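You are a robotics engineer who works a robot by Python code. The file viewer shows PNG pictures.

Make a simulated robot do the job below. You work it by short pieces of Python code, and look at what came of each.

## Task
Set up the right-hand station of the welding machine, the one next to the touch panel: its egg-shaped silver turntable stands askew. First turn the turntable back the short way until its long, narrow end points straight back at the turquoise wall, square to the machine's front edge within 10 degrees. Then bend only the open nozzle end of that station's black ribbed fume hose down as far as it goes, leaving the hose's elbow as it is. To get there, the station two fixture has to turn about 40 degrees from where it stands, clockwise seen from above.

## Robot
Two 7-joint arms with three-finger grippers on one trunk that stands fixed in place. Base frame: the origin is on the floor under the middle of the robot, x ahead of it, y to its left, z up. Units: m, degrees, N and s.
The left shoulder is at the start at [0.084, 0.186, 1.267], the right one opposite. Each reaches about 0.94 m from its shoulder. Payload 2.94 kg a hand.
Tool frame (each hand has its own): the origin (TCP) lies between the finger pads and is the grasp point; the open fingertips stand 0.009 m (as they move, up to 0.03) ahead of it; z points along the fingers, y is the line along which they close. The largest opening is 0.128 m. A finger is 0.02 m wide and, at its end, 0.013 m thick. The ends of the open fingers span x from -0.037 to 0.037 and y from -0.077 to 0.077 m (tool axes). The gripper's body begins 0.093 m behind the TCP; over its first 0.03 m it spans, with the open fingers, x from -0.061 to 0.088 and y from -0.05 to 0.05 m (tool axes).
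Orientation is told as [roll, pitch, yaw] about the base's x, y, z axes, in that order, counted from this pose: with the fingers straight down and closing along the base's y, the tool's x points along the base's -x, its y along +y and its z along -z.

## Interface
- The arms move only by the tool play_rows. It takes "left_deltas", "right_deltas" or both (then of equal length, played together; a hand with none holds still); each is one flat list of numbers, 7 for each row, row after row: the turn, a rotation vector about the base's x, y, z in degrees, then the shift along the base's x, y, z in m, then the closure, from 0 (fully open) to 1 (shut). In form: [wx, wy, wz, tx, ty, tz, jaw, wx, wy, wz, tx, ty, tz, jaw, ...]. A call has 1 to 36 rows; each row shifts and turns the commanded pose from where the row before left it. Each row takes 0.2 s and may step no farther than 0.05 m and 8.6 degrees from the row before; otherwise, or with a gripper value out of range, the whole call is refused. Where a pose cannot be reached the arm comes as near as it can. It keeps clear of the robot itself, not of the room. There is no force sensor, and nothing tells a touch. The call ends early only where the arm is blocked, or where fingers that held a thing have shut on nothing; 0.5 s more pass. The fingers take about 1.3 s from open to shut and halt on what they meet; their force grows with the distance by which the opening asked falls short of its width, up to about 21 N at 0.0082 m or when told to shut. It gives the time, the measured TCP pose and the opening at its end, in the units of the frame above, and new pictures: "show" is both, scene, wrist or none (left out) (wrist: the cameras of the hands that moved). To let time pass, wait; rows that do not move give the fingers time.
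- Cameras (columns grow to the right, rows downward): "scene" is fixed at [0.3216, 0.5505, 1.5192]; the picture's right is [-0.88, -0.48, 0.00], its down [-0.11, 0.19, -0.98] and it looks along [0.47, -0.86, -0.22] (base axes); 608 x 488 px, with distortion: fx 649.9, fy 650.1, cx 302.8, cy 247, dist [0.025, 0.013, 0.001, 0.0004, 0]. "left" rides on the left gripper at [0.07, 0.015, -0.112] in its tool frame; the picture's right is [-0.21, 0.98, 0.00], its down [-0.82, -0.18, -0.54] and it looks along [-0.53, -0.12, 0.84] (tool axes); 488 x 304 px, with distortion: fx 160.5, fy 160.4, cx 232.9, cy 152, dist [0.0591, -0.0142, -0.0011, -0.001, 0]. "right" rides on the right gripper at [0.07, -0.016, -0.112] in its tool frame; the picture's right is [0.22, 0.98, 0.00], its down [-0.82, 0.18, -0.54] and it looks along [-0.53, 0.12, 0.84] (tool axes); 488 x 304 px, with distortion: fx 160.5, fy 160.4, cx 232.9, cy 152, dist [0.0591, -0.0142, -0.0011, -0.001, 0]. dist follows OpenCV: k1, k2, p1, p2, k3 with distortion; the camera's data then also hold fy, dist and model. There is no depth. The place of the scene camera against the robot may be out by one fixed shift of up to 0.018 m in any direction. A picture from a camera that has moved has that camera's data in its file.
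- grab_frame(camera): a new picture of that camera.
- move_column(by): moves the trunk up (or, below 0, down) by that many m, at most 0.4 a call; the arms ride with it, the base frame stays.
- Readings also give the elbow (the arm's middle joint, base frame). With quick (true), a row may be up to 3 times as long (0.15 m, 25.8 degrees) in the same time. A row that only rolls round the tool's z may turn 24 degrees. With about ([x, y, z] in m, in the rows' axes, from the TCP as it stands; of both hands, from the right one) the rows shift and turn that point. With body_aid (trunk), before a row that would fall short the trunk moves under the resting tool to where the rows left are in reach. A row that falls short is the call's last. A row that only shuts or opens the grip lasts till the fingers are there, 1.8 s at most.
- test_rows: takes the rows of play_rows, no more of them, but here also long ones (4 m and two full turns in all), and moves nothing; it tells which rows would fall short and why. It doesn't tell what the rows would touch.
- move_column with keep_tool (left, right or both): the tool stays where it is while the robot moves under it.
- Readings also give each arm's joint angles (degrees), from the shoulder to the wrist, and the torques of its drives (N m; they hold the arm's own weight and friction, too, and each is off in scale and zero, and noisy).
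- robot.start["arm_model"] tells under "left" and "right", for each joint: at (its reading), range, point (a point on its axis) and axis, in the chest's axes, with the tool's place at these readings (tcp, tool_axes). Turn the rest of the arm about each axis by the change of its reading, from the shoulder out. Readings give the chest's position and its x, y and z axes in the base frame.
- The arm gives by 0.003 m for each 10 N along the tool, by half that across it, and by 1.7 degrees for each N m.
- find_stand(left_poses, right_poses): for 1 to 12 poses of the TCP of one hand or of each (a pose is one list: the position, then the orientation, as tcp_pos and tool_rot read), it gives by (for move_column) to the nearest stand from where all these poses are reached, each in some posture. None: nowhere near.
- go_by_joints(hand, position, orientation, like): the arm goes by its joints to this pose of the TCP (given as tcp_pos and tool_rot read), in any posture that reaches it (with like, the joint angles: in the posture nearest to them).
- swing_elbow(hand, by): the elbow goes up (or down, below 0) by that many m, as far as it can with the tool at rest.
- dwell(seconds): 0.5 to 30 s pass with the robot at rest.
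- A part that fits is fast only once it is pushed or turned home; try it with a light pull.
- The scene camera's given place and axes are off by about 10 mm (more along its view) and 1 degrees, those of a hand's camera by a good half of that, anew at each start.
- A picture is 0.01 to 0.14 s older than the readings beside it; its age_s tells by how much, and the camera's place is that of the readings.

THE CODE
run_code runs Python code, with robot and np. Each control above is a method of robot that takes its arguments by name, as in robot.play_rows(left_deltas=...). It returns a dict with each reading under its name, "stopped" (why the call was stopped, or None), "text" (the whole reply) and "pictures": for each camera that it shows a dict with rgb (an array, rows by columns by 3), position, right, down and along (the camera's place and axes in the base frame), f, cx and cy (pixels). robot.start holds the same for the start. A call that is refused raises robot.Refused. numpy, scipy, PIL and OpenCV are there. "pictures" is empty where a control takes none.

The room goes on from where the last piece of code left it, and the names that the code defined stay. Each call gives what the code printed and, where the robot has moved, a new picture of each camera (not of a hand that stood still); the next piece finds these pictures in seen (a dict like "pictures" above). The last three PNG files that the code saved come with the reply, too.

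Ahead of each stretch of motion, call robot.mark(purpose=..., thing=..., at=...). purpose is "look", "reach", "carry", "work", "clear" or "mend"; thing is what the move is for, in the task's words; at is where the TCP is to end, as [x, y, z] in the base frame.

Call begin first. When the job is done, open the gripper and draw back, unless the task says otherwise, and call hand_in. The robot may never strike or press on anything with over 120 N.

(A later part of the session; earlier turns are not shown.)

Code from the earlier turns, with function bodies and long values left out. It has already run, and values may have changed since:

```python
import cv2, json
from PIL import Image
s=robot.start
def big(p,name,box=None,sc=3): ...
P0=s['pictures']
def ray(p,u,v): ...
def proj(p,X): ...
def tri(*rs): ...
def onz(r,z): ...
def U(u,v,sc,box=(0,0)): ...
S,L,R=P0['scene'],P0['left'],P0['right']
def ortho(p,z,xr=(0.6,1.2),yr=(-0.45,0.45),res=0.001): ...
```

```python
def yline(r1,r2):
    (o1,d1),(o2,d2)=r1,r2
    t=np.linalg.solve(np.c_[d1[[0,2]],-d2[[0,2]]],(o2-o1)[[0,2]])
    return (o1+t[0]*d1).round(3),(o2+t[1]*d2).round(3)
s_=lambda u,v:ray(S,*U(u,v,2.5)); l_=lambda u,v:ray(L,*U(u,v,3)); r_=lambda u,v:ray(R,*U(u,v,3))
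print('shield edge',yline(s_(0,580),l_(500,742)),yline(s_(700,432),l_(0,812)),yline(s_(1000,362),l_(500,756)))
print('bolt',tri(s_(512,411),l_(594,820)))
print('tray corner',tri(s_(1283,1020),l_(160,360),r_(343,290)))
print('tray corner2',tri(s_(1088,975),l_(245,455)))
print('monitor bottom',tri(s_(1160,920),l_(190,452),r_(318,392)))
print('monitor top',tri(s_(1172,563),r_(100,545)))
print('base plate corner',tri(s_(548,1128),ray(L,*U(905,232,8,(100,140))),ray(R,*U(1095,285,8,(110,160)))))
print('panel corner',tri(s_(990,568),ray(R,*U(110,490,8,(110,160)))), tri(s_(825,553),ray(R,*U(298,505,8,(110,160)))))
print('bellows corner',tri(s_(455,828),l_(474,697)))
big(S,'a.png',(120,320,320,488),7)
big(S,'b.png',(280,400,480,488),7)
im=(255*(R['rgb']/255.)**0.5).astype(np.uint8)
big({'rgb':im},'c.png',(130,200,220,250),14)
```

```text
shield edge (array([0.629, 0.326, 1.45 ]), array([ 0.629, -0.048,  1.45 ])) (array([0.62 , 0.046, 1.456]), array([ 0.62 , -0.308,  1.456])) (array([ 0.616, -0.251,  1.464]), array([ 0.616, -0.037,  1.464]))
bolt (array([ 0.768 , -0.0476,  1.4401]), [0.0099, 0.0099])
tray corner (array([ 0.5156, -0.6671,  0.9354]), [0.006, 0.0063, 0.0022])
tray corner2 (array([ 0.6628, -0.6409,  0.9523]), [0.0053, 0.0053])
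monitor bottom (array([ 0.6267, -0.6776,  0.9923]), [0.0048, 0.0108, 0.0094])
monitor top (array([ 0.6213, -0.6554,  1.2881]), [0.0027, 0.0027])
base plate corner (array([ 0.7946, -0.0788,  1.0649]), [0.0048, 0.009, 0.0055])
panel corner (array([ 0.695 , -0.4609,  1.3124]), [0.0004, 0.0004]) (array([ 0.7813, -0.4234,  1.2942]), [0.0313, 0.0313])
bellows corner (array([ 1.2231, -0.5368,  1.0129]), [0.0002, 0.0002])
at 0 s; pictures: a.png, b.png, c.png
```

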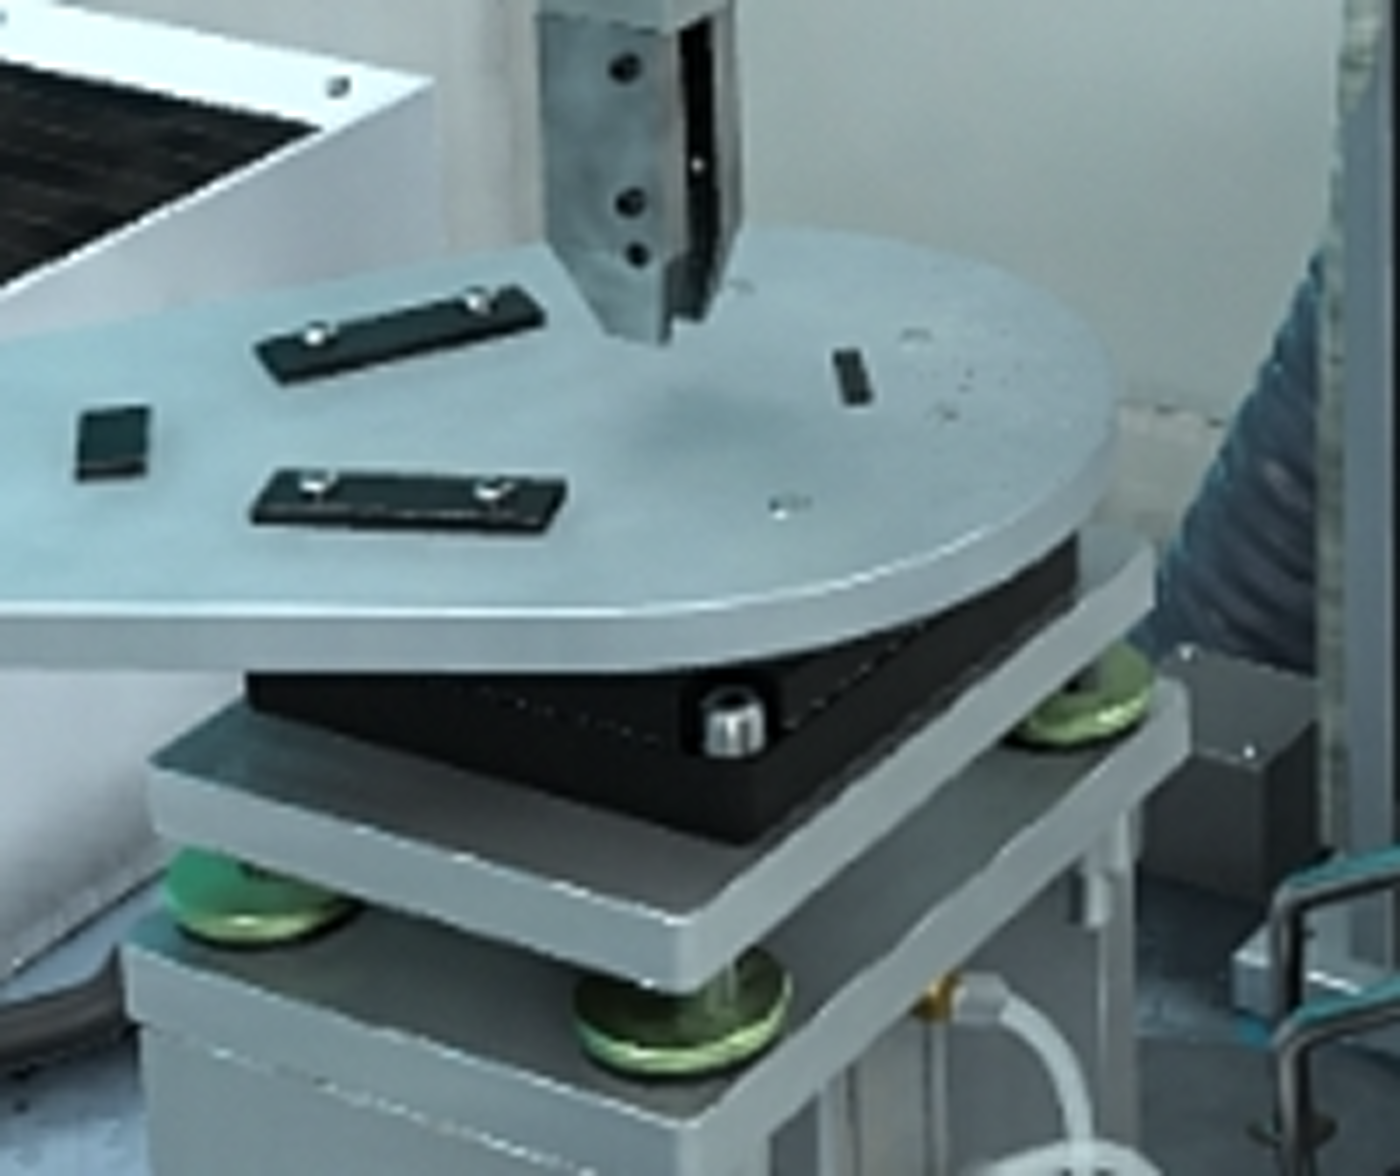

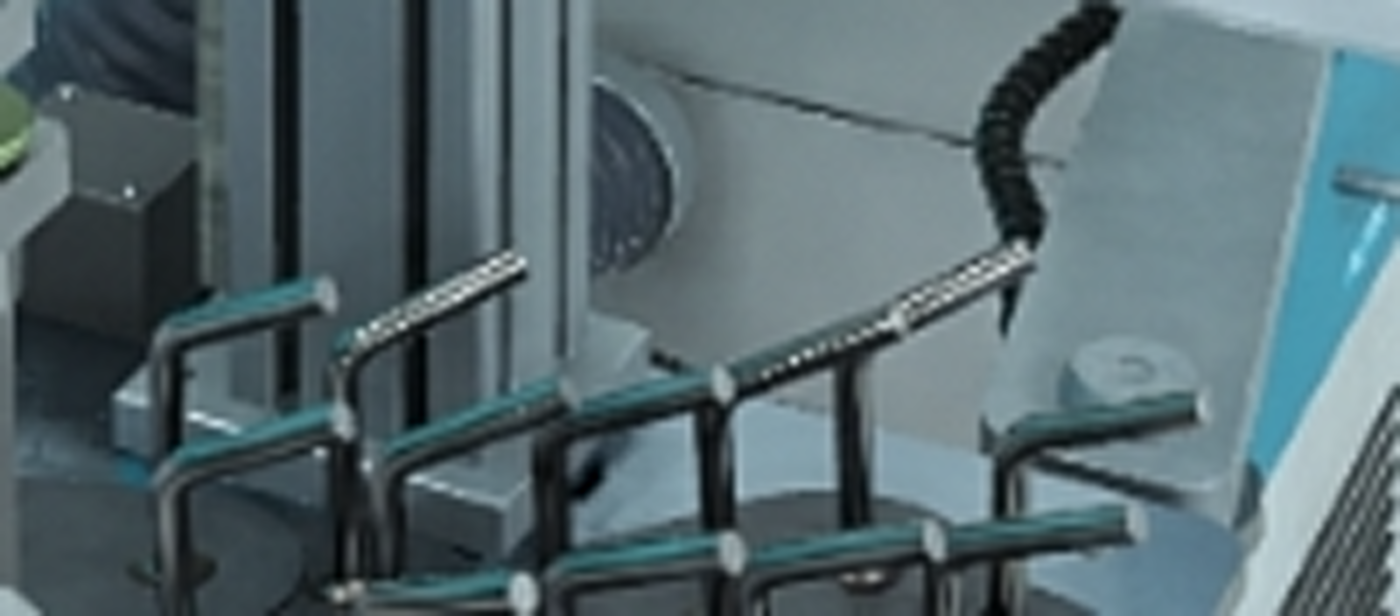

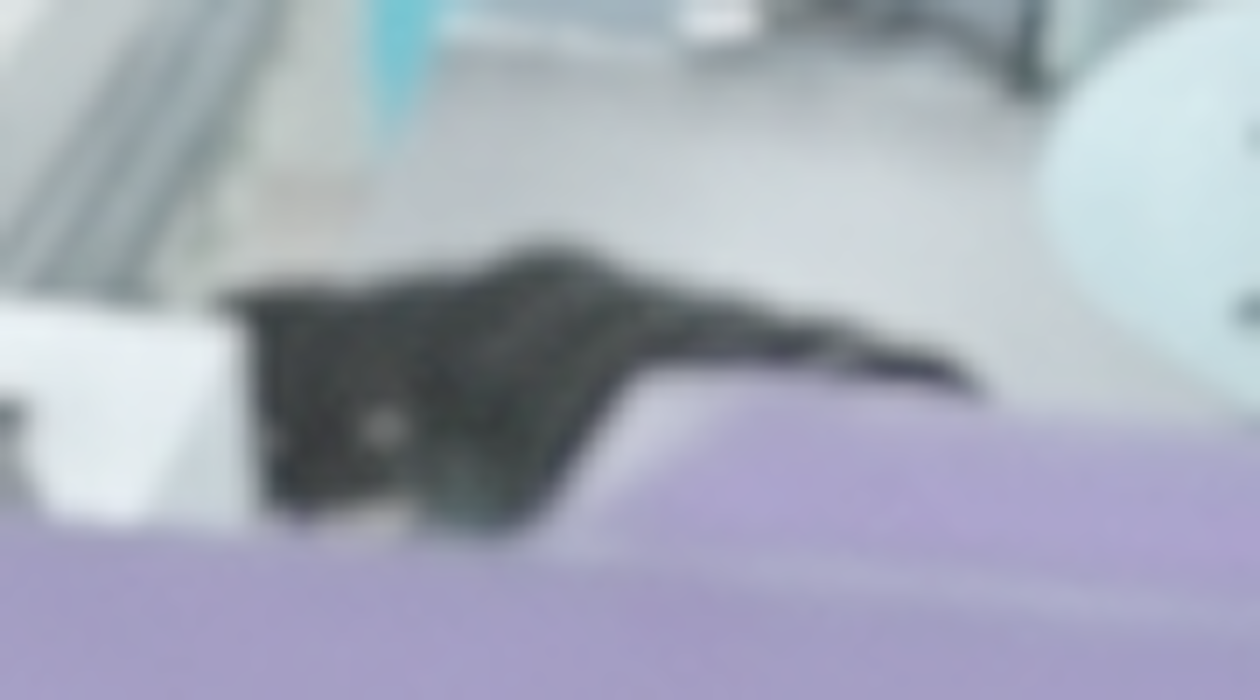

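```python
from scipy.spatial.transform import Rotation as Rot, Slerp
R0=np.diag([-1.,1,-1])
def rpy2R(a): return Rot.from_euler('xyz',a,degrees=True).as_matrix()@R0
def R2rpy(M): return Rot.from_matrix(M@R0.T).as_euler('xyz',degrees=True)
def rv(ax,deg): ax=np.array(ax,float); return Rot.from_rotvec(ax/np.linalg.norm(ax)*np.radians(deg)).as_matrix()
def level(yaw,up=1,pitch=0):
    z=np.array([1.,0,0]);y=np.array([0,0,1.])*up
    return rv([0,0,1],yaw)@rv([0,1,0],pitch)@np.c_[np.cross(y,z),y,z]
def mkrows(p0,M0,poses):
    out=[]
    for p,M,j in poses:
        w=np.degrees(Rot.from_matrix(M@M0.T).as_rotvec())
        out+=[*w,*(np.array(p)-p0),j];p0=np.array(p);M0=M
    return [float(x) for x in out]
def bez(pts,t):
    pts=[np.array(p,float) for p in pts]
    while len(pts)>1: pts=[a*(1-t)+b*t for a,b in zip(pts,pts[1:])]
    return pts[0]
def path(pts,M0,M1,j0,j1,n,ease=0.5):
    sl=Slerp([0,1],Rot.from_matrix([M0,M1]));o=[]
    for i in range(1,n+1):
        t=i/n;t=min(1,(1-ease)*t+ease*(3*t*t-2*t**3))
        o.append((bez(pts,t),sl(t).as_matrix(),j0+(j1-j0)*t))
    return o
cp=np.array(s['right_tcp_pos']);cM=rpy2R(s['right_tool_rot'])
AX=np.array([0.86,-0.157,1.124])
for up in (1,-1):
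    M1=level(20,up);p1=AX-M1[:,2]*0.2+[0,0,0.03]
    ps=path([cp,[0.42,-0.28,1.25],p1],cM,M1,0,0.5,18)
    ps+=[(AX-M1[:,2]*0.1,M1,0.5)]+[(AX-level(y,up)[:,2]*0.1,level(y,up),1) for y in range(15,-25,-5)]
    print(up,robot.test_rows(right_deltas=mkrows(cp,cM,ps))['text'])
def fk(q,st,hand='right'):
    m=s['arm_model'][hand];T=np.eye(4);pts=[]
    for a,at,p,ax in zip(q,m['at'],m['point'],m['axis']):
        pts.append(T[:3,:3]@p+T[:3,3])
        D=np.eye(4);D[:3,:3]=rv(ax,a-at);D[:3,3]=np.array(p)-D[:3,:3]@p;T=T@D
    C=np.array(st['chest axes']).T;c=np.array(st['chest position'])
    return C@(T[:3,:3]@m['tcp']+T[:3,3])+c, C@T[:3,:3]@np.array(m['tool_axes']).T, np.array(pts)@C.T+c
print(fk(s['right_joint angles'],s))
from scipy.optimize import least_squares
def ik(p,M,q0,st):
    rg=np.array(s['arm_model']['right']['range']);q0=np.clip(q0,rg[:,0]+.01,rg[:,1]-.01)
    def f(q):
        a,B,_=fk(q,st);return np.r_[(a-p)*1000,np.degrees(Rot.from_matrix(B@M.T).as_rotvec())*5,(q-q0)*0.05]
    r=least_squares(f,q0,bounds=(rg[:,0],rg[:,1]));return r.x,np.abs(r.fun[:6]).max()
for up in (1,-1):
    M1=level(20,up);p1=AX-M1[:,2]*0.2+[0,0,0.03]
    ps=path([cp,[0.42,-0.28,1.25],p1],cM,M1,0,0.5,18)
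    ps+=[(AX-M1[:,2]*0.1,M1,0.5)]+[(AX-level(y,up)[:,2]*0.1,level(y,up),1) for y in range(15,-25,-5)]
    q=np.array(s['right_joint angles'])
    for i,(p,M,j) in enumerate(ps):
        q,e=ik(p,M,q,s)
        if i%2==0: print(up,i,q.round(),round(e,1),fk(q,s)[2][3].round(2),fk(q,s)[2][5].round(2))
```

```text
1 right hand would fall short: row 23, 24, 25, 26, 27 (row 23: joint 5 at its end (1 is at the shoulder); short by 0.011 m and 6.0 degrees; another posture of the arm reaches the last pose; with body_aid the robot looks for a place from which the rows are in reach)
-1 right hand would fall short: row 11, 12, 14, 15, 16, 17, 18, 19, 20, 21, 22, 23, 24, 25, 26, 27 (row 11: joint 4 at its end (1 is at the shoulder); short by 0.015 m and 4.0 degrees; another posture of the arm reaches the last pose; with body_aid the robot looks for a place from which the rows are in reach)
(array([ 0.3290711 , -0.2487845 ,  1.46451516]), array([[-9.99987464e-01, -1.81954682e-03,  7.88130969e-04],
       [-1.73544656e-03,  9.99998411e-01,  8.24702998e-04],
       [-7.89406979e-04,  8.98848179e-04, -9.99988358e-01]]), array([[ 0.06186488, -0.125904  ,  1.233188  ],
       [ 0.07565752, -0.19760435,  1.23161599],
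       [ 0.06993097, -0.26374179,  1.31828412],
       [ 0.07986492, -0.40232753,  1.53417941],
       [ 0.15860695, -0.36597431,  1.60502892],
       [ 0.32891687, -0.24903317,  1.70256616],
       [ 0.32898544, -0.24889881,  1.64757401]]))
1 0 [  40.  143.   25.   94.  -29.  112. -143.] 0.0 [ 0.08 -0.42  1.52] [ 0.33 -0.26  1.69]
1 2 [  46.  134.   21.  102.  -32.  103. -135.] 0.0 [ 0.08 -0.46  1.49] [ 0.32 -0.29  1.65]
1 4 [  56.  119.   16.  111.  -42.   96. -121.] 0.0 [ 0.11 -0.52  1.41] [ 0.32 -0.33  1.59]
1 6 [  50.   94.   30.  119.  -60.   98. -104.] 0.0 [ 0.18 -0.55  1.28] [ 0.32 -0.35  1.52]
1 8 [ 42.  80.  36. 127. -76.  91. -99.] 0.0 [ 0.19 -0.54  1.19] [ 0.33 -0.37  1.44]
1 10 [ 36.  67.  34. 131. -92.  80. -96.] 0.0 [ 0.18 -0.52  1.1 ] [ 0.34 -0.37  1.36]
1 12 [  34.   55.   27.  132. -110.   69.  -94.] 0.0 [ 0.18 -0.49  1.03] [ 0.37 -0.36  1.28]
1 14 [  35.   44.   20.  129. -125.   58.  -93.] 0.0 [ 0.19 -0.43  0.98] [ 0.4  -0.34  1.22]
1 16 [  37.   34.   16.  124. -136.   50.  -93.] 0.0 [ 0.2  -0.38  0.94] [ 0.44 -0.32  1.17]
1 18 [  48.   27.    8.  104. -142.   38.  -99.] 0.0 [ 0.26 -0.32  0.94] [ 0.54 -0.27  1.12]
1 20 [  49.   12.   11.  108. -164.   43.  -96.] 0.0 [ 0.26 -0.23  0.92] [ 0.53 -0.22  1.12]
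1 22 [  63.  -23.   42.  109. -164.   44. -139.] 11.9 [ 0.26 -0.02  0.97] [ 0.52 -0.17  1.11]
1 24 [  60.  -23.   37.  104. -164.   29. -139.] 35.3 [ 0.25 -0.02  0.96] [ 0.53 -0.15  1.08]
1 26 [  60.  -23.   36.   96. -164.   13. -141.] 57.4 [ 0.25 -0.02  0.96] [ 0.56 -0.11  1.05]
-1 0 [  39.  144.   27.   95.  -31.  112. -147.] 0.0 [ 0.08 -0.41  1.53] [ 0.32 -0.24  1.69]
-1 2 [  41.  139.   28.  105.  -40.  105. -150.] 0.0 [ 0.08 -0.43  1.51] [ 0.31 -0.23  1.65]
-1 4 [  44.  133.   28.  118.  -53.   97. -152.] 0.0 [ 0.08 -0.46  1.49] [ 0.29 -0.22  1.59]
-1 6 [  45.  126.   26.  131.  -70.   89. -154.] 0.0 [ 0.1  -0.49  1.45] [ 0.28 -0.21  1.52]
-1 8 [  42.  117.   21.  142.  -94.   82. -156.] 0.0 [ 0.12 -0.52  1.41] [ 0.28 -0.22  1.43]
-1 10 [ -35.  110.   80.  144. -127.   72. -160.] 2.8 [ 0.14 -0.53  1.36] [ 0.3  -0.24  1.35]
-1 12 [ -46.  112.   71.  141. -160.   57. -156.] 0.0 [ 0.15 -0.53  1.35] [ 0.34 -0.26  1.27]
-1 14 [ -66.  116.   88.  130. -164.   43. -166.] 39.6 [ 0.18 -0.52  1.34] [ 0.39 -0.28  1.27]
-1 16 [ -62.  120.   82.  121. -164.   31. -172.] 72.3 [ 0.2  -0.51  1.35] [ 0.44 -0.29  1.26]
-1 18 [ -64.  139.   82.   96. -164.   23. -172.] 90.9 [ 0.3  -0.45  1.33] [ 0.56 -0.26  1.23]
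-1 20 [ -65.  143.   84.  101. -164.   42. -172.] 84.4 [ 0.32 -0.43  1.32] [ 0.54 -0.2   1.23]
-1 22 [ -57.  147.   74.  105. -164.   57. -163.] 75.1 [ 0.33 -0.41  1.34] [ 0.52 -0.16  1.22]
-1 24 [ -59.  147.   78.  108. -164.   66. -162.] 68.1 [ 0.33 -0.41  1.34] [ 0.51 -0.14  1.22]
-1 26 [ -61.  147.   81.  109. -164.   72. -162.] 61.0 [ 0.34 -0.41  1.33] [ 0.5  -0.14  1.22]
at 0 s; pictures: scene
```

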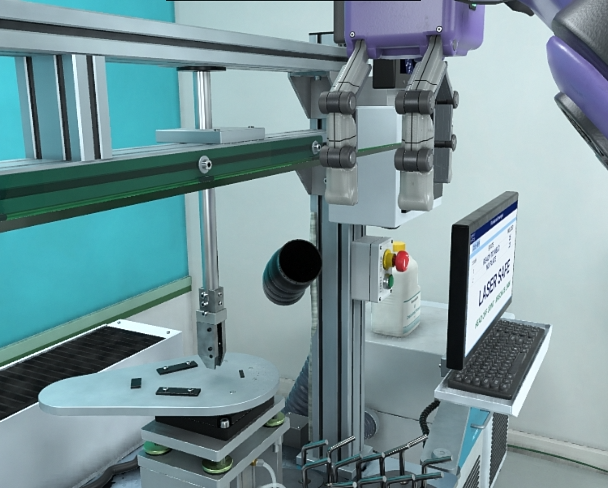

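```python
last=s
def go(ps,show=None,test=True):
    global cp,cM,last
    rows=mkrows(cp,cM,ps)
    kw={'show':show} if show else {}
    r=robot.play_rows(right_deltas=rows,**kw)
    cp=np.array(ps[-1][0]);cM=ps[-1][1];last=r
    print('stopped',r['stopped'],'cmd',cp.round(4),R2rpy(cM).round(1))
    print({k:r[k] for k in r if k.startswith('right_') or k in('t','chest position')})
    return r
M1=level(20);p1=np.array([0.59,-0.28,1.23])
ps=path([cp,[0.44,-0.28,1.31],p1],cM,M1,0,0,20)
M2=level(48)
ps2=path([p1,AX-M2[:,2]*0.105],M1,M2,0,0.7,6)+[(AX-level(y)[:,2]*0.105,level(y),1) for y in range(43,0,-5)]
print(robot.test_rows(right_deltas=mkrows(cp,cM,ps+ps2))['text'])
robot.mark(purpose='reach',thing='egg-shaped silver turntable',at=(AX-M2[:,2]*0.105).round(3).tolist())
r=go(ps,'both');P1=r['pictures']
big(P1['right'],'a.png',sc=3)
```

```text
every row is in reach
stopped None cmd [ 0.59 -0.28  1.23] [ 90.   0. -70.]
{'t': 4.5, 'right_tcp_pos': [0.5906, -0.279, 1.2317], 'right_tool_rot': [89.9, 0.0, -69.9], 'right_finger_gap': 0.1281, 'right_joint angles': [35.3, 36.6, 30.3, 133.5, -126.7, 60.0, -89.4], 'right_joint torques': [11.75, 12.46, 4.85, 5.18, -0.04, -1.77, 0.07], 'right_elbow': [0.1842, -0.4047, 0.9504], 'chest position': [0.0439, -0.0002, 1.2411]}
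at 4 s; pictures: scene, right, a.png
```

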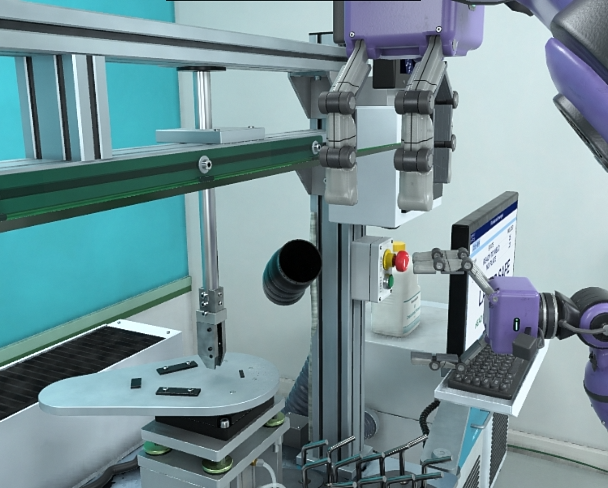

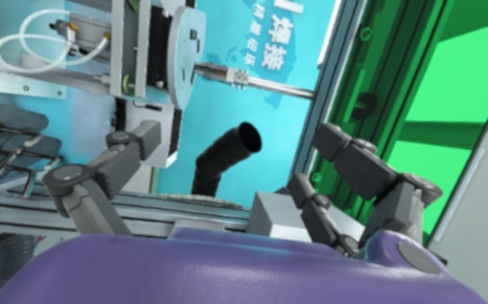

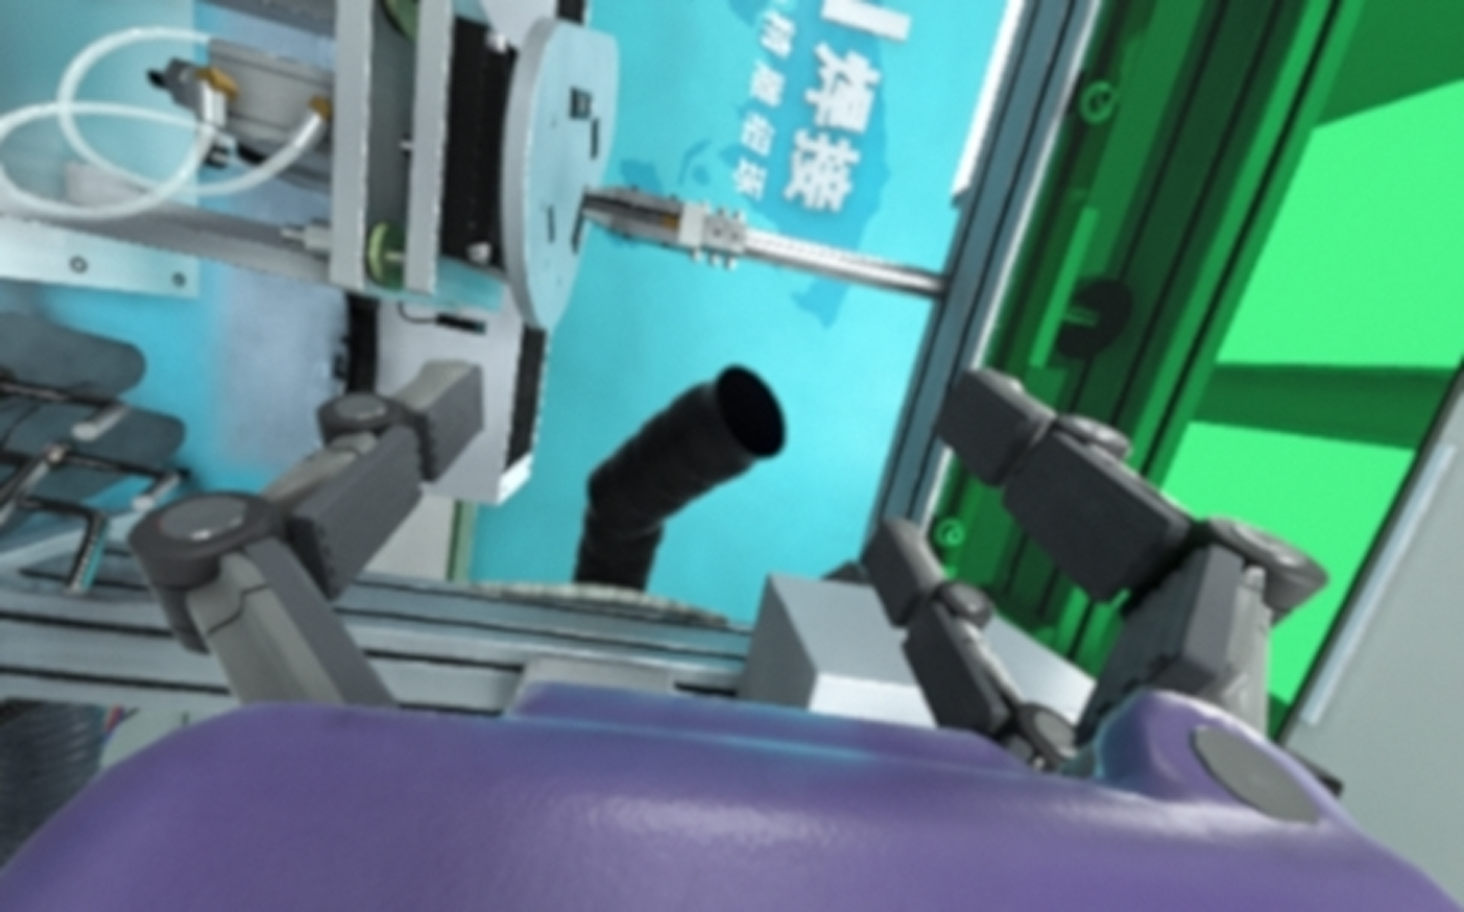

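```python
def grab(cam,n=6):
    ims=[]
    for i in range(n):
        g=robot.grab_frame(camera=cam);p=g['pictures'][cam];ims.append(p['rgb'].astype(np.float32))
    p=dict(p);p['f32']=np.mean(ims,0);p['rgb']=p['f32'].round().astype(np.uint8);return p
def virt(p,target,f,w=1200,h=900,gamma=1,gain=1):
    a=np.array(target,float)-p['position'];a/=np.linalg.norm(a)
    r=np.cross(a,[0,0,1.]);r/=np.linalg.norm(r);d=np.cross(a,r)
    u,v=np.meshgrid(np.arange(w)-w/2,np.arange(h)-h/2)
    X=p['position']+a+u.reshape(-1,1)/f*r+v.reshape(-1,1)/f*d
    uv=proj(p,X).reshape(h,w,2).astype(np.float32)
    src=p.get('f32',p['rgb'].astype(np.float32))
    im=cv2.remap(np.ascontiguousarray(src),uv[...,0],uv[...,1],cv2.INTER_CUBIC)
    im=(255*np.clip(im*gain/255,0,1)**gamma).astype(np.uint8)
    return dict(rgb=im,position=p['position'],right=r,down=d,along=a,f=f,fy=f,cx=w/2,cy=h/2,dist=np.zeros(5))
def proj(p,X):
    X=np.atleast_2d(np.array(X,float))-p['position']
    z=X@p['along'];x=X@p['right']/z;y=X@p['down']/z
    k1,k2,p1,p2,k3=p['dist'];r2=x*x+y*y;k=1+k1*r2+k2*r2**2+k3*r2**3
    return np.c_[(x*k+2*p1*x*y+p2*(r2+2*x*x))*p['f']+p['cx'],(y*k+p1*(r2+2*y*y)+2*p2*x*y)*p['fy']+p['cy']]
def sv(p,n): Image.fromarray(p['rgb']).save(n)
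R1=grab('right');S1=grab('scene');L1=grab('left')
print({a:b for a,b in R1.items() if a not in('rgb','f32')})
Va=virt(R1,[0.83,-0.155,1.11],1800);sv(Va,'a.png')
Vb=virt(R1,[0.81,-0.34,1.25],1800,gamma=0.6,gain=2.5);sv(Vb,'b.png')
Vc=virt(S1,[0.87,-0.12,1.11],3000,w=1300);sv(Vc,'c.png')
```

```text
{'position': array([ 0.4605, -0.2536,  1.216 ]), 'right': array([-0.0715,  0.2029,  0.9766]), 'down': array([-0.2252, -0.9571,  0.1823]), 'along': array([ 0.9717, -0.2069,  0.1141]), 'f': 160.5, 'cx': 232.9, 'cy': 152.0, 'fy': 160.4, 'dist': array([ 0.0591, -0.0142, -0.0011, -0.001 ,  0.    ]), 'model': 'radial', 'age_s': 0.051}
at 4 s; pictures: a.png, b.png, c.png
```

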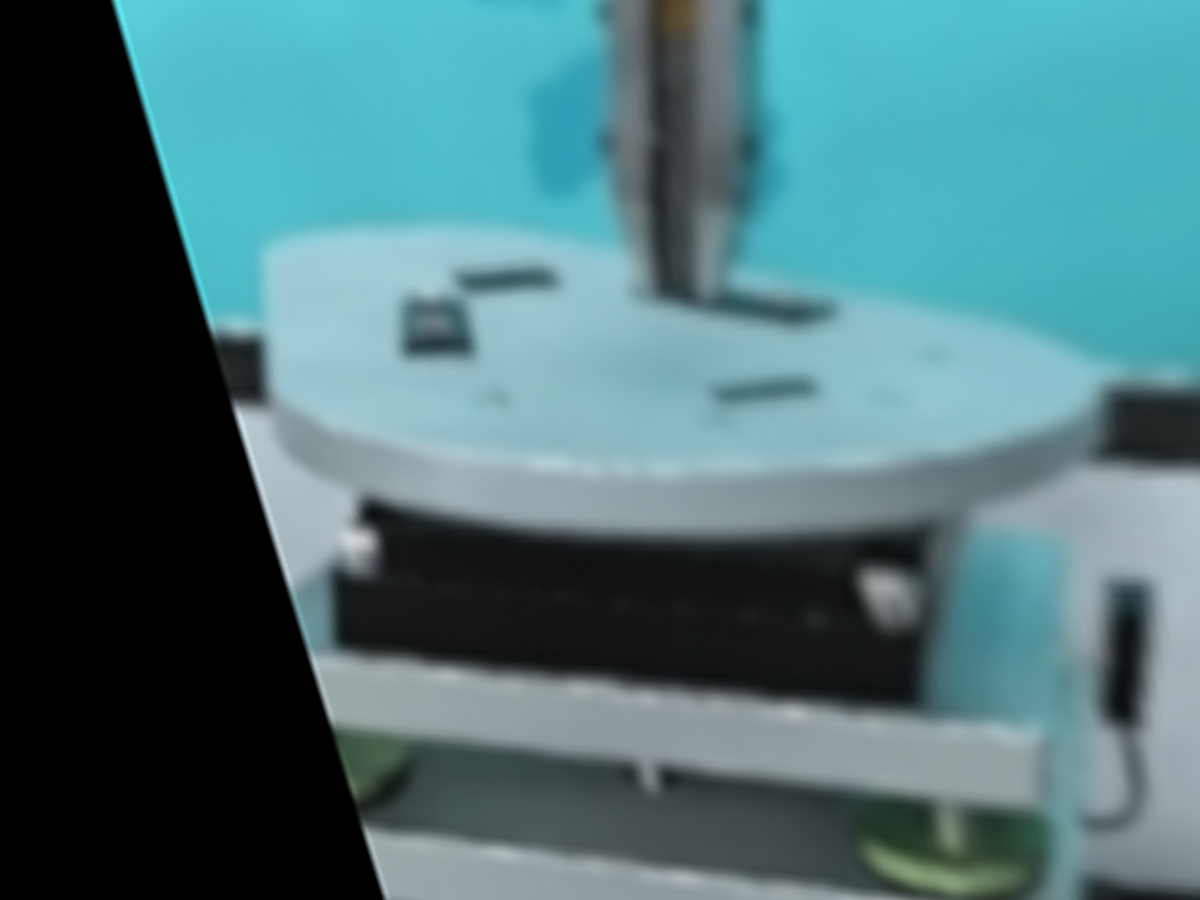

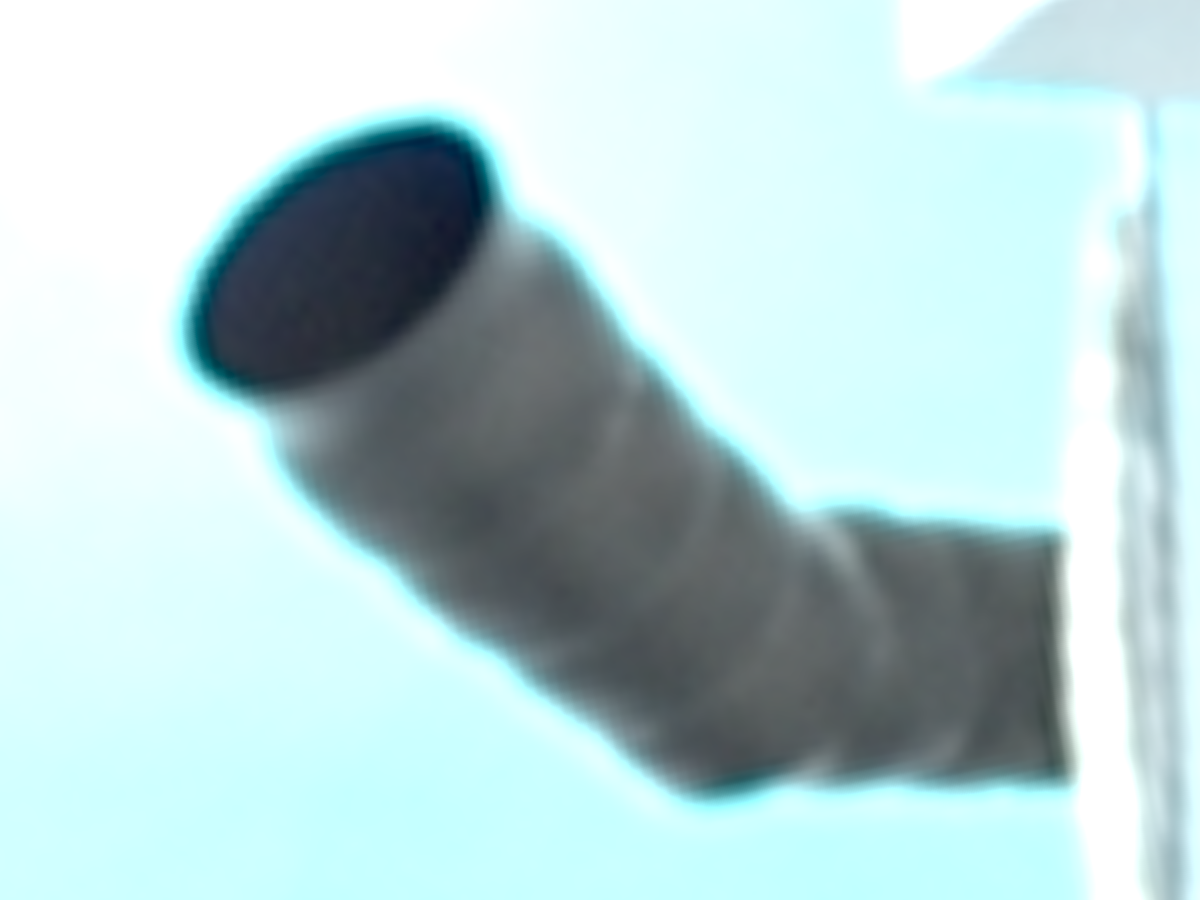

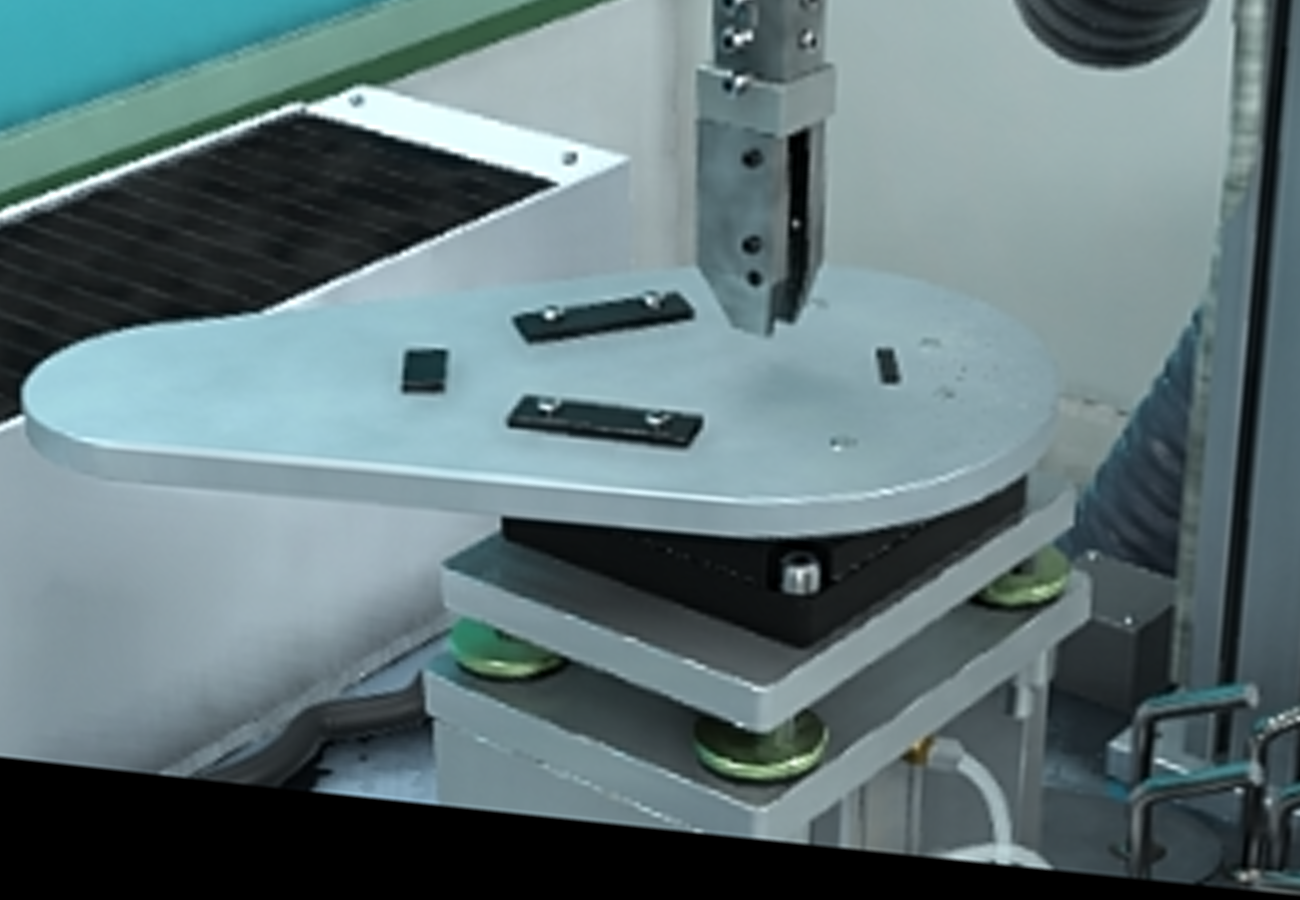

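```python
def back(V,p,u,v):
    o,d=ray(V,u,v);return tuple(proj(p,o+d)[0])
a_=lambda u,v:('right',R1,back(Va,R1,u,v)); b_=lambda u,v:('right',R1,back(Vb,R1,u,v)); c_=lambda u,v:('scene',S,back(Vc,S1,u,v))
Lz=lambda u,v:('left',L,U(u,v,8,(100,140))); Rz=lambda u,v:('right',R,U(u,v,8,(110,160)))
S25=lambda u,v:('scene',S,U(u,v,2.5)); L3=lambda u,v:('left',L,U(u,v,3)); R3=lambda u,v:('right',R,U(u,v,3)); R13=lambda u,v:('right',R1,U(u,v,3))
obs={'slot':[a_(765,391),c_(888,365),Lz(681,410),Rz(895,392)],
'blk':[a_(506,279),c_(425,370),Lz(941,537),Rz(1022,546)],
'near':[a_(436,326),c_(606,420),Lz(889,445),Rz(1042,468)],
'lscrew':[a_(360,545),c_(800,574),Lz(843,290)],
'rscrew':[a_(893,595),Rz(851,297)],
'bpfr':[a_(1043,730),c_(1072,490)],
'hole':[a_(493,397),c_(843,441),Lz(773,355)],
'hole2':[a_(885,397),c_(930,343),Lz(630,417)],
'hole3':[a_(933,354),c_(820,303),Lz(660,488)],
'bel':[R13(498,500),c_(628,158),Lz(468,741)],
'bolt':[R13(1097,100),S25(512,411)],
'bolt2':[R13(949,532),S25(790,368)],
'mouth':[b_(340,258),('scene',S,U(565,487,8,(230,200)))],
'pan1':[R13(817,677),S25(990,568)],
'pan2':[R13(772,574),S25(825,553)],
'estop':[S25(1005,652),L3(152,625),R3(349,596)],
'green':[S25(972,705),L3(207,606),R3(372,580)]}
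def corr(p,c):
    B=np.array([p['right'],p['down'],p['along']]).T
    B2=B@Rot.from_rotvec(np.radians(c[:3])).as_matrix()
    q=dict(p);q['position']=p['position']+B@c[3:]*0.001;q['right'],q['down'],q['along']=B2.T;return q
names=['scene','left','right'];known=[]
def ba():
    ks=list(obs)
    x0=np.r_[np.zeros(18),np.concatenate([tri(*[ray(p,*uv) for _,p,uv in obs[k]])[0] for k in ks])*1000]
    sig=np.r_[[.7]*3,7,7,12,[.4]*3,[4]*3,[.4]*3,[4]*3]
    def f(x):
        C=dict(zip(names,x[:18].reshape(3,6)));X=x[18:].reshape(-1,3)/1000;o=[x[:18]/sig]
        for k,P in zip(ks,X):
            for n,p,uv in obs[k]: o.append((proj(corr(p,C[n]),P)[0]-uv)/0.5)
        for (n,p,uv),P,sg in known: o.append((proj(corr(p,C[n]),P)[0]-uv)/sg)
        return np.concatenate(o)
    r=least_squares(f,x0,loss='soft_l1',f_scale=2)
    C=dict(zip(names,r.x[:18].reshape(3,6)));X=dict(zip(ks,r.x[18:].reshape(-1,3)/1000))
    print({k:v.round(2) for k,v in C.items()},'rms',np.sqrt(np.mean(r.fun[18:]**2)),np.abs(r.fun[18:]).max())
    for k in ks: print(k,X[k].round(4))
    return C,X
C,X=ba()
R1c=corr(R1,C['right']);S1c=corr(S1,C['scene']);Lc=corr(L1,C['left'])
zt=np.mean([X[k][2] for k in('hole','hole2','hole3','slot')]);print(zt)
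for n,p in zip('ab',(S1c,Lc)):
    Image.fromarray(ortho(p,zt,(0.7,1.1),(-0.3,0.1),0.0004)).save(n+'.png')
V=virt(S1c,[0.54,-0.29,1.23],3500)
for q in ([0,0,0],[0,-.064,.009],[0,-.077,.009],[.037,.064,.009],[.037,.077,.009],[-.037,.064,.009],[-.037,.077,.009],[.07,-.016,-.112]):
    uv=proj(V,np.array(last['right_tcp_pos'])+rpy2R(last['right_tool_rot'])@q)[0];cv2.circle(V['rgb'],tuple(int(a) for a in uv),4,(255,255,0),-1)
sv(V,'c.png')
```

```text
{'scene': array([ -0.24,   0.28,   0.14,  -5.41,  -4.35, -13.71]), 'left': array([ 0.08, -0.08, -0.07, -1.55,  0.96,  5.39]), 'right': array([ 0.38,  0.3 ,  0.09,  0.37, -0.25, -5.84])} rms 0.3975250689407115 1.2973431093149657
slot [ 0.828  -0.1866  1.1263]
blk [ 0.945  -0.0891  1.1262]
near [ 0.8723 -0.0948  1.127 ]
lscrew [ 0.8011 -0.1026  1.0922]
rscrew [ 0.799  -0.2186  1.0925]
bpfr [ 0.7924 -0.2494  1.0687]
hole [ 0.8067 -0.1319  1.1256]
hole2 [ 0.8285 -0.2121  1.1259]
hole3 [ 0.8782 -0.2176  1.1254]
bel [ 1.2318 -0.543   1.0054]
bolt [ 0.7842 -0.0553  1.4503]
bolt2 [ 0.7842 -0.3413  1.4516]
mouth [ 0.7798 -0.2816  1.2835]
pan1 [ 0.6708 -0.3995  1.3256]
pan2 [ 0.7857 -0.3975  1.3263]
estop [ 0.7009 -0.5203  1.2401]
green [ 0.7272 -0.5261  1.1954]
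1.1257994722497005
at 4 s; pictures: a.png, b.png, c.png
```

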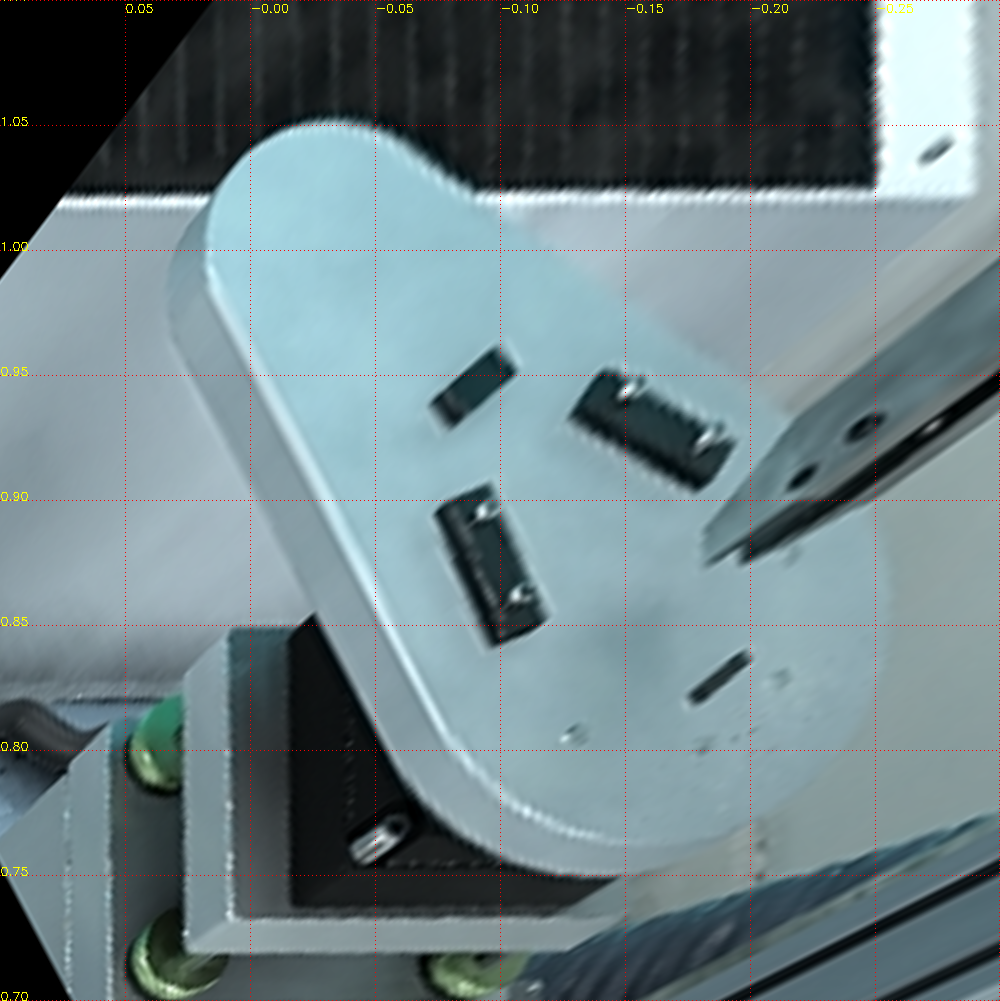

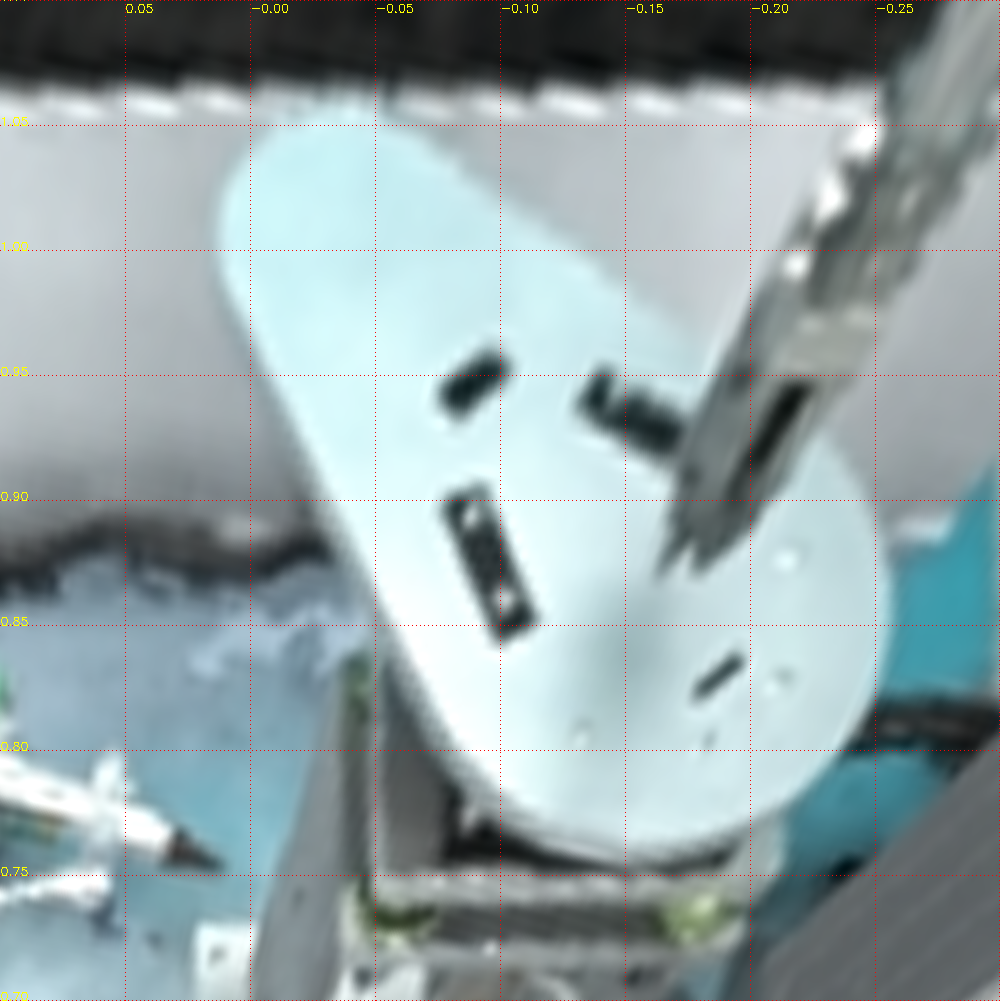

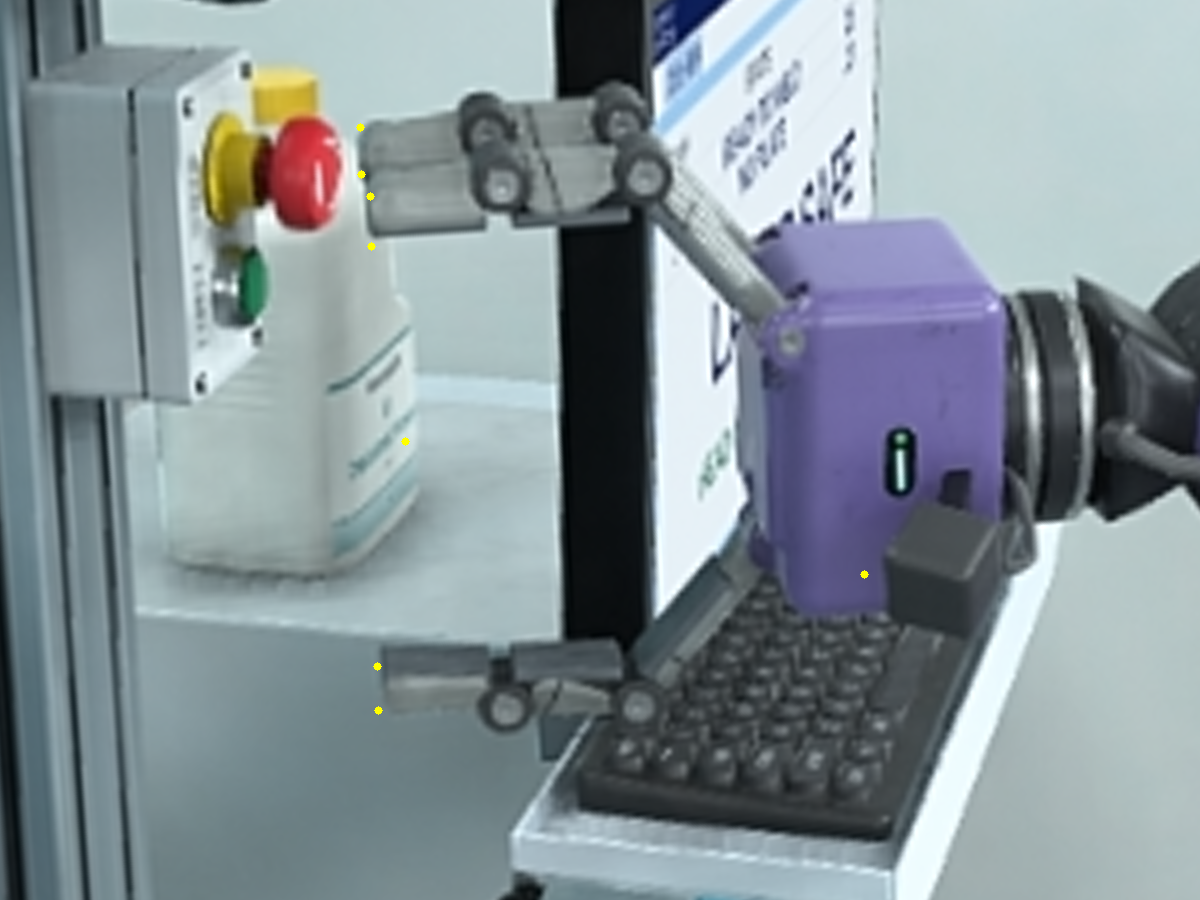

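```python
AX=np.array([0.858,-0.160,1.119])
def cr(o): n,p,uv=o;return ray(corr(p,C[n]),*uv)
def hd(r):
    o,d=r;h=d[:2]/np.linalg.norm(d[:2]);v=AX[:2]-o[:2];t=v@h/np.linalg.norm(d[:2]);return h[0]*v[1]-h[1]*v[0],(o+t*d).round(4)
def onx(r,x): o,d=r;return (o+d*(x-o[0])/d[0]).round(4)
print('rotor',hd(cr(a_(360,505))),hd(cr(a_(928,540))),'rim',hd(cr(a_(1102,400))))
b=onz(cr(c_(805,647)),1.0687);print('block corner',b,onx(cr(c_(803,597)),b[0]),onx(cr(a_(335,568)),b[0]),onx(cr(a_(620,598)),b[0]),onx(cr(a_(620,680)),b[0]))
print('screw top',onx(cr(c_(800,560)),0.801))
p=onz(cr(a_(650,472)),1.1255);print('rim top',p,np.linalg.norm((p-AX)[:2]),onx(cr(a_(650,538)),p[0]))
p=onz(cr(c_(780,503)),1.1255);print('rim top',p,np.linalg.norm((p-AX)[:2]),onx(cr(c_(780,537)),p[0]))
# pins
print('pins',[onz(cr(S25(*uv)),z).round(3) for uv in [(885,1095),(1065,1093),(815,1105)] for z in (0.95,1.0)])
def grip(psi,s_,d=0.028):
    M=level(psi);return AX-M[:,2]*s_+M[:,0]*d,M
q=np.array(last['right_joint angles'])
for psi in range(52,8,-8):
    p,M=grip(psi,0.1);q,e=ik(p,M,q,last);print(psi,p.round(3),q.round(),round(e,1),fk(q,last)[2][3].round(2),fk(q,last)[2][5].round(2))
Vp=virt(R1c,[0.72,-0.38,0.95],900);sv(Vp,'a.png')
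Vq=virt(Lc,[0.72,-0.38,0.9],2500);sv(Vq,'b.png')
Vr=virt(corr(R,C['right']),[0.72,-0.38,0.9],2500);sv(Vr,'c.png')
```

```text
rotor (np.float64(-0.0748022418798046), array([ 0.8284, -0.0913,  1.0922])) (np.float64(0.06009459802699029), array([ 0.8627, -0.2199,  1.0841])) rim (np.float64(0.09665693014533963), array([ 0.8569, -0.2567,  1.1217]))
block corner [ 0.79725066 -0.1007891   1.0687    ] [ 0.7973 -0.0991  1.0871] [ 0.7973 -0.0983  1.0877] [ 0.7973 -0.1624  1.087 ] [ 0.7973 -0.1625  1.0687]
screw top [ 0.801  -0.1023  1.0974]
rim top [ 0.76095038 -0.17746819  1.1255    ] 0.09860915875518052 [ 0.761  -0.1776  1.1129]
rim top [ 0.79604697 -0.08457717  1.1255    ] 0.09760523670192041 [ 0.796  -0.0849  1.1139]
pins [array([ 0.73 , -0.384,  0.95 ]), array([ 0.695, -0.302,  1.   ]), array([ 0.621, -0.446,  0.95 ]), array([ 0.595, -0.358,  1.   ]), array([ 0.767, -0.349,  0.95 ]), array([ 0.728, -0.27 ,  1.   ])]
52 [ 0.774 -0.222  1.119] [  62.   26.   29.   74.  -96.   73. -151.] 0.1 [ 0.33 -0.3   0.99] [ 0.63 -0.41  1.12]
44 [ 0.767 -0.209  1.119] [  58.   21.   29.   86. -104.   66. -144.] 0.0 [ 0.31 -0.28  0.96] [ 0.6  -0.37  1.12]
36 [ 0.761 -0.196  1.119] [  55.   16.   28.   95. -115.   60. -136.] 0.0 [ 0.29 -0.26  0.94] [ 0.57 -0.34  1.12]
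28 [ 0.757 -0.182  1.119] [  53.   10.   27.  102. -129.   56. -129.] 0.0 [ 0.28 -0.22  0.93] [ 0.55 -0.29  1.12]
20 [ 0.754 -0.168  1.119] [  53.    2.   26.  107. -143.   53. -125.] 0.0 [ 0.27 -0.17  0.92] [ 0.53 -0.25  1.12]
12 [ 0.754 -0.153  1.119] [  54.   -6.   26.  110. -158.   50. -122.] 0.0 [ 0.26 -0.12  0.92] [ 0.52 -0.2   1.12]
at 4 s; pictures: a.png, b.png, c.png
```

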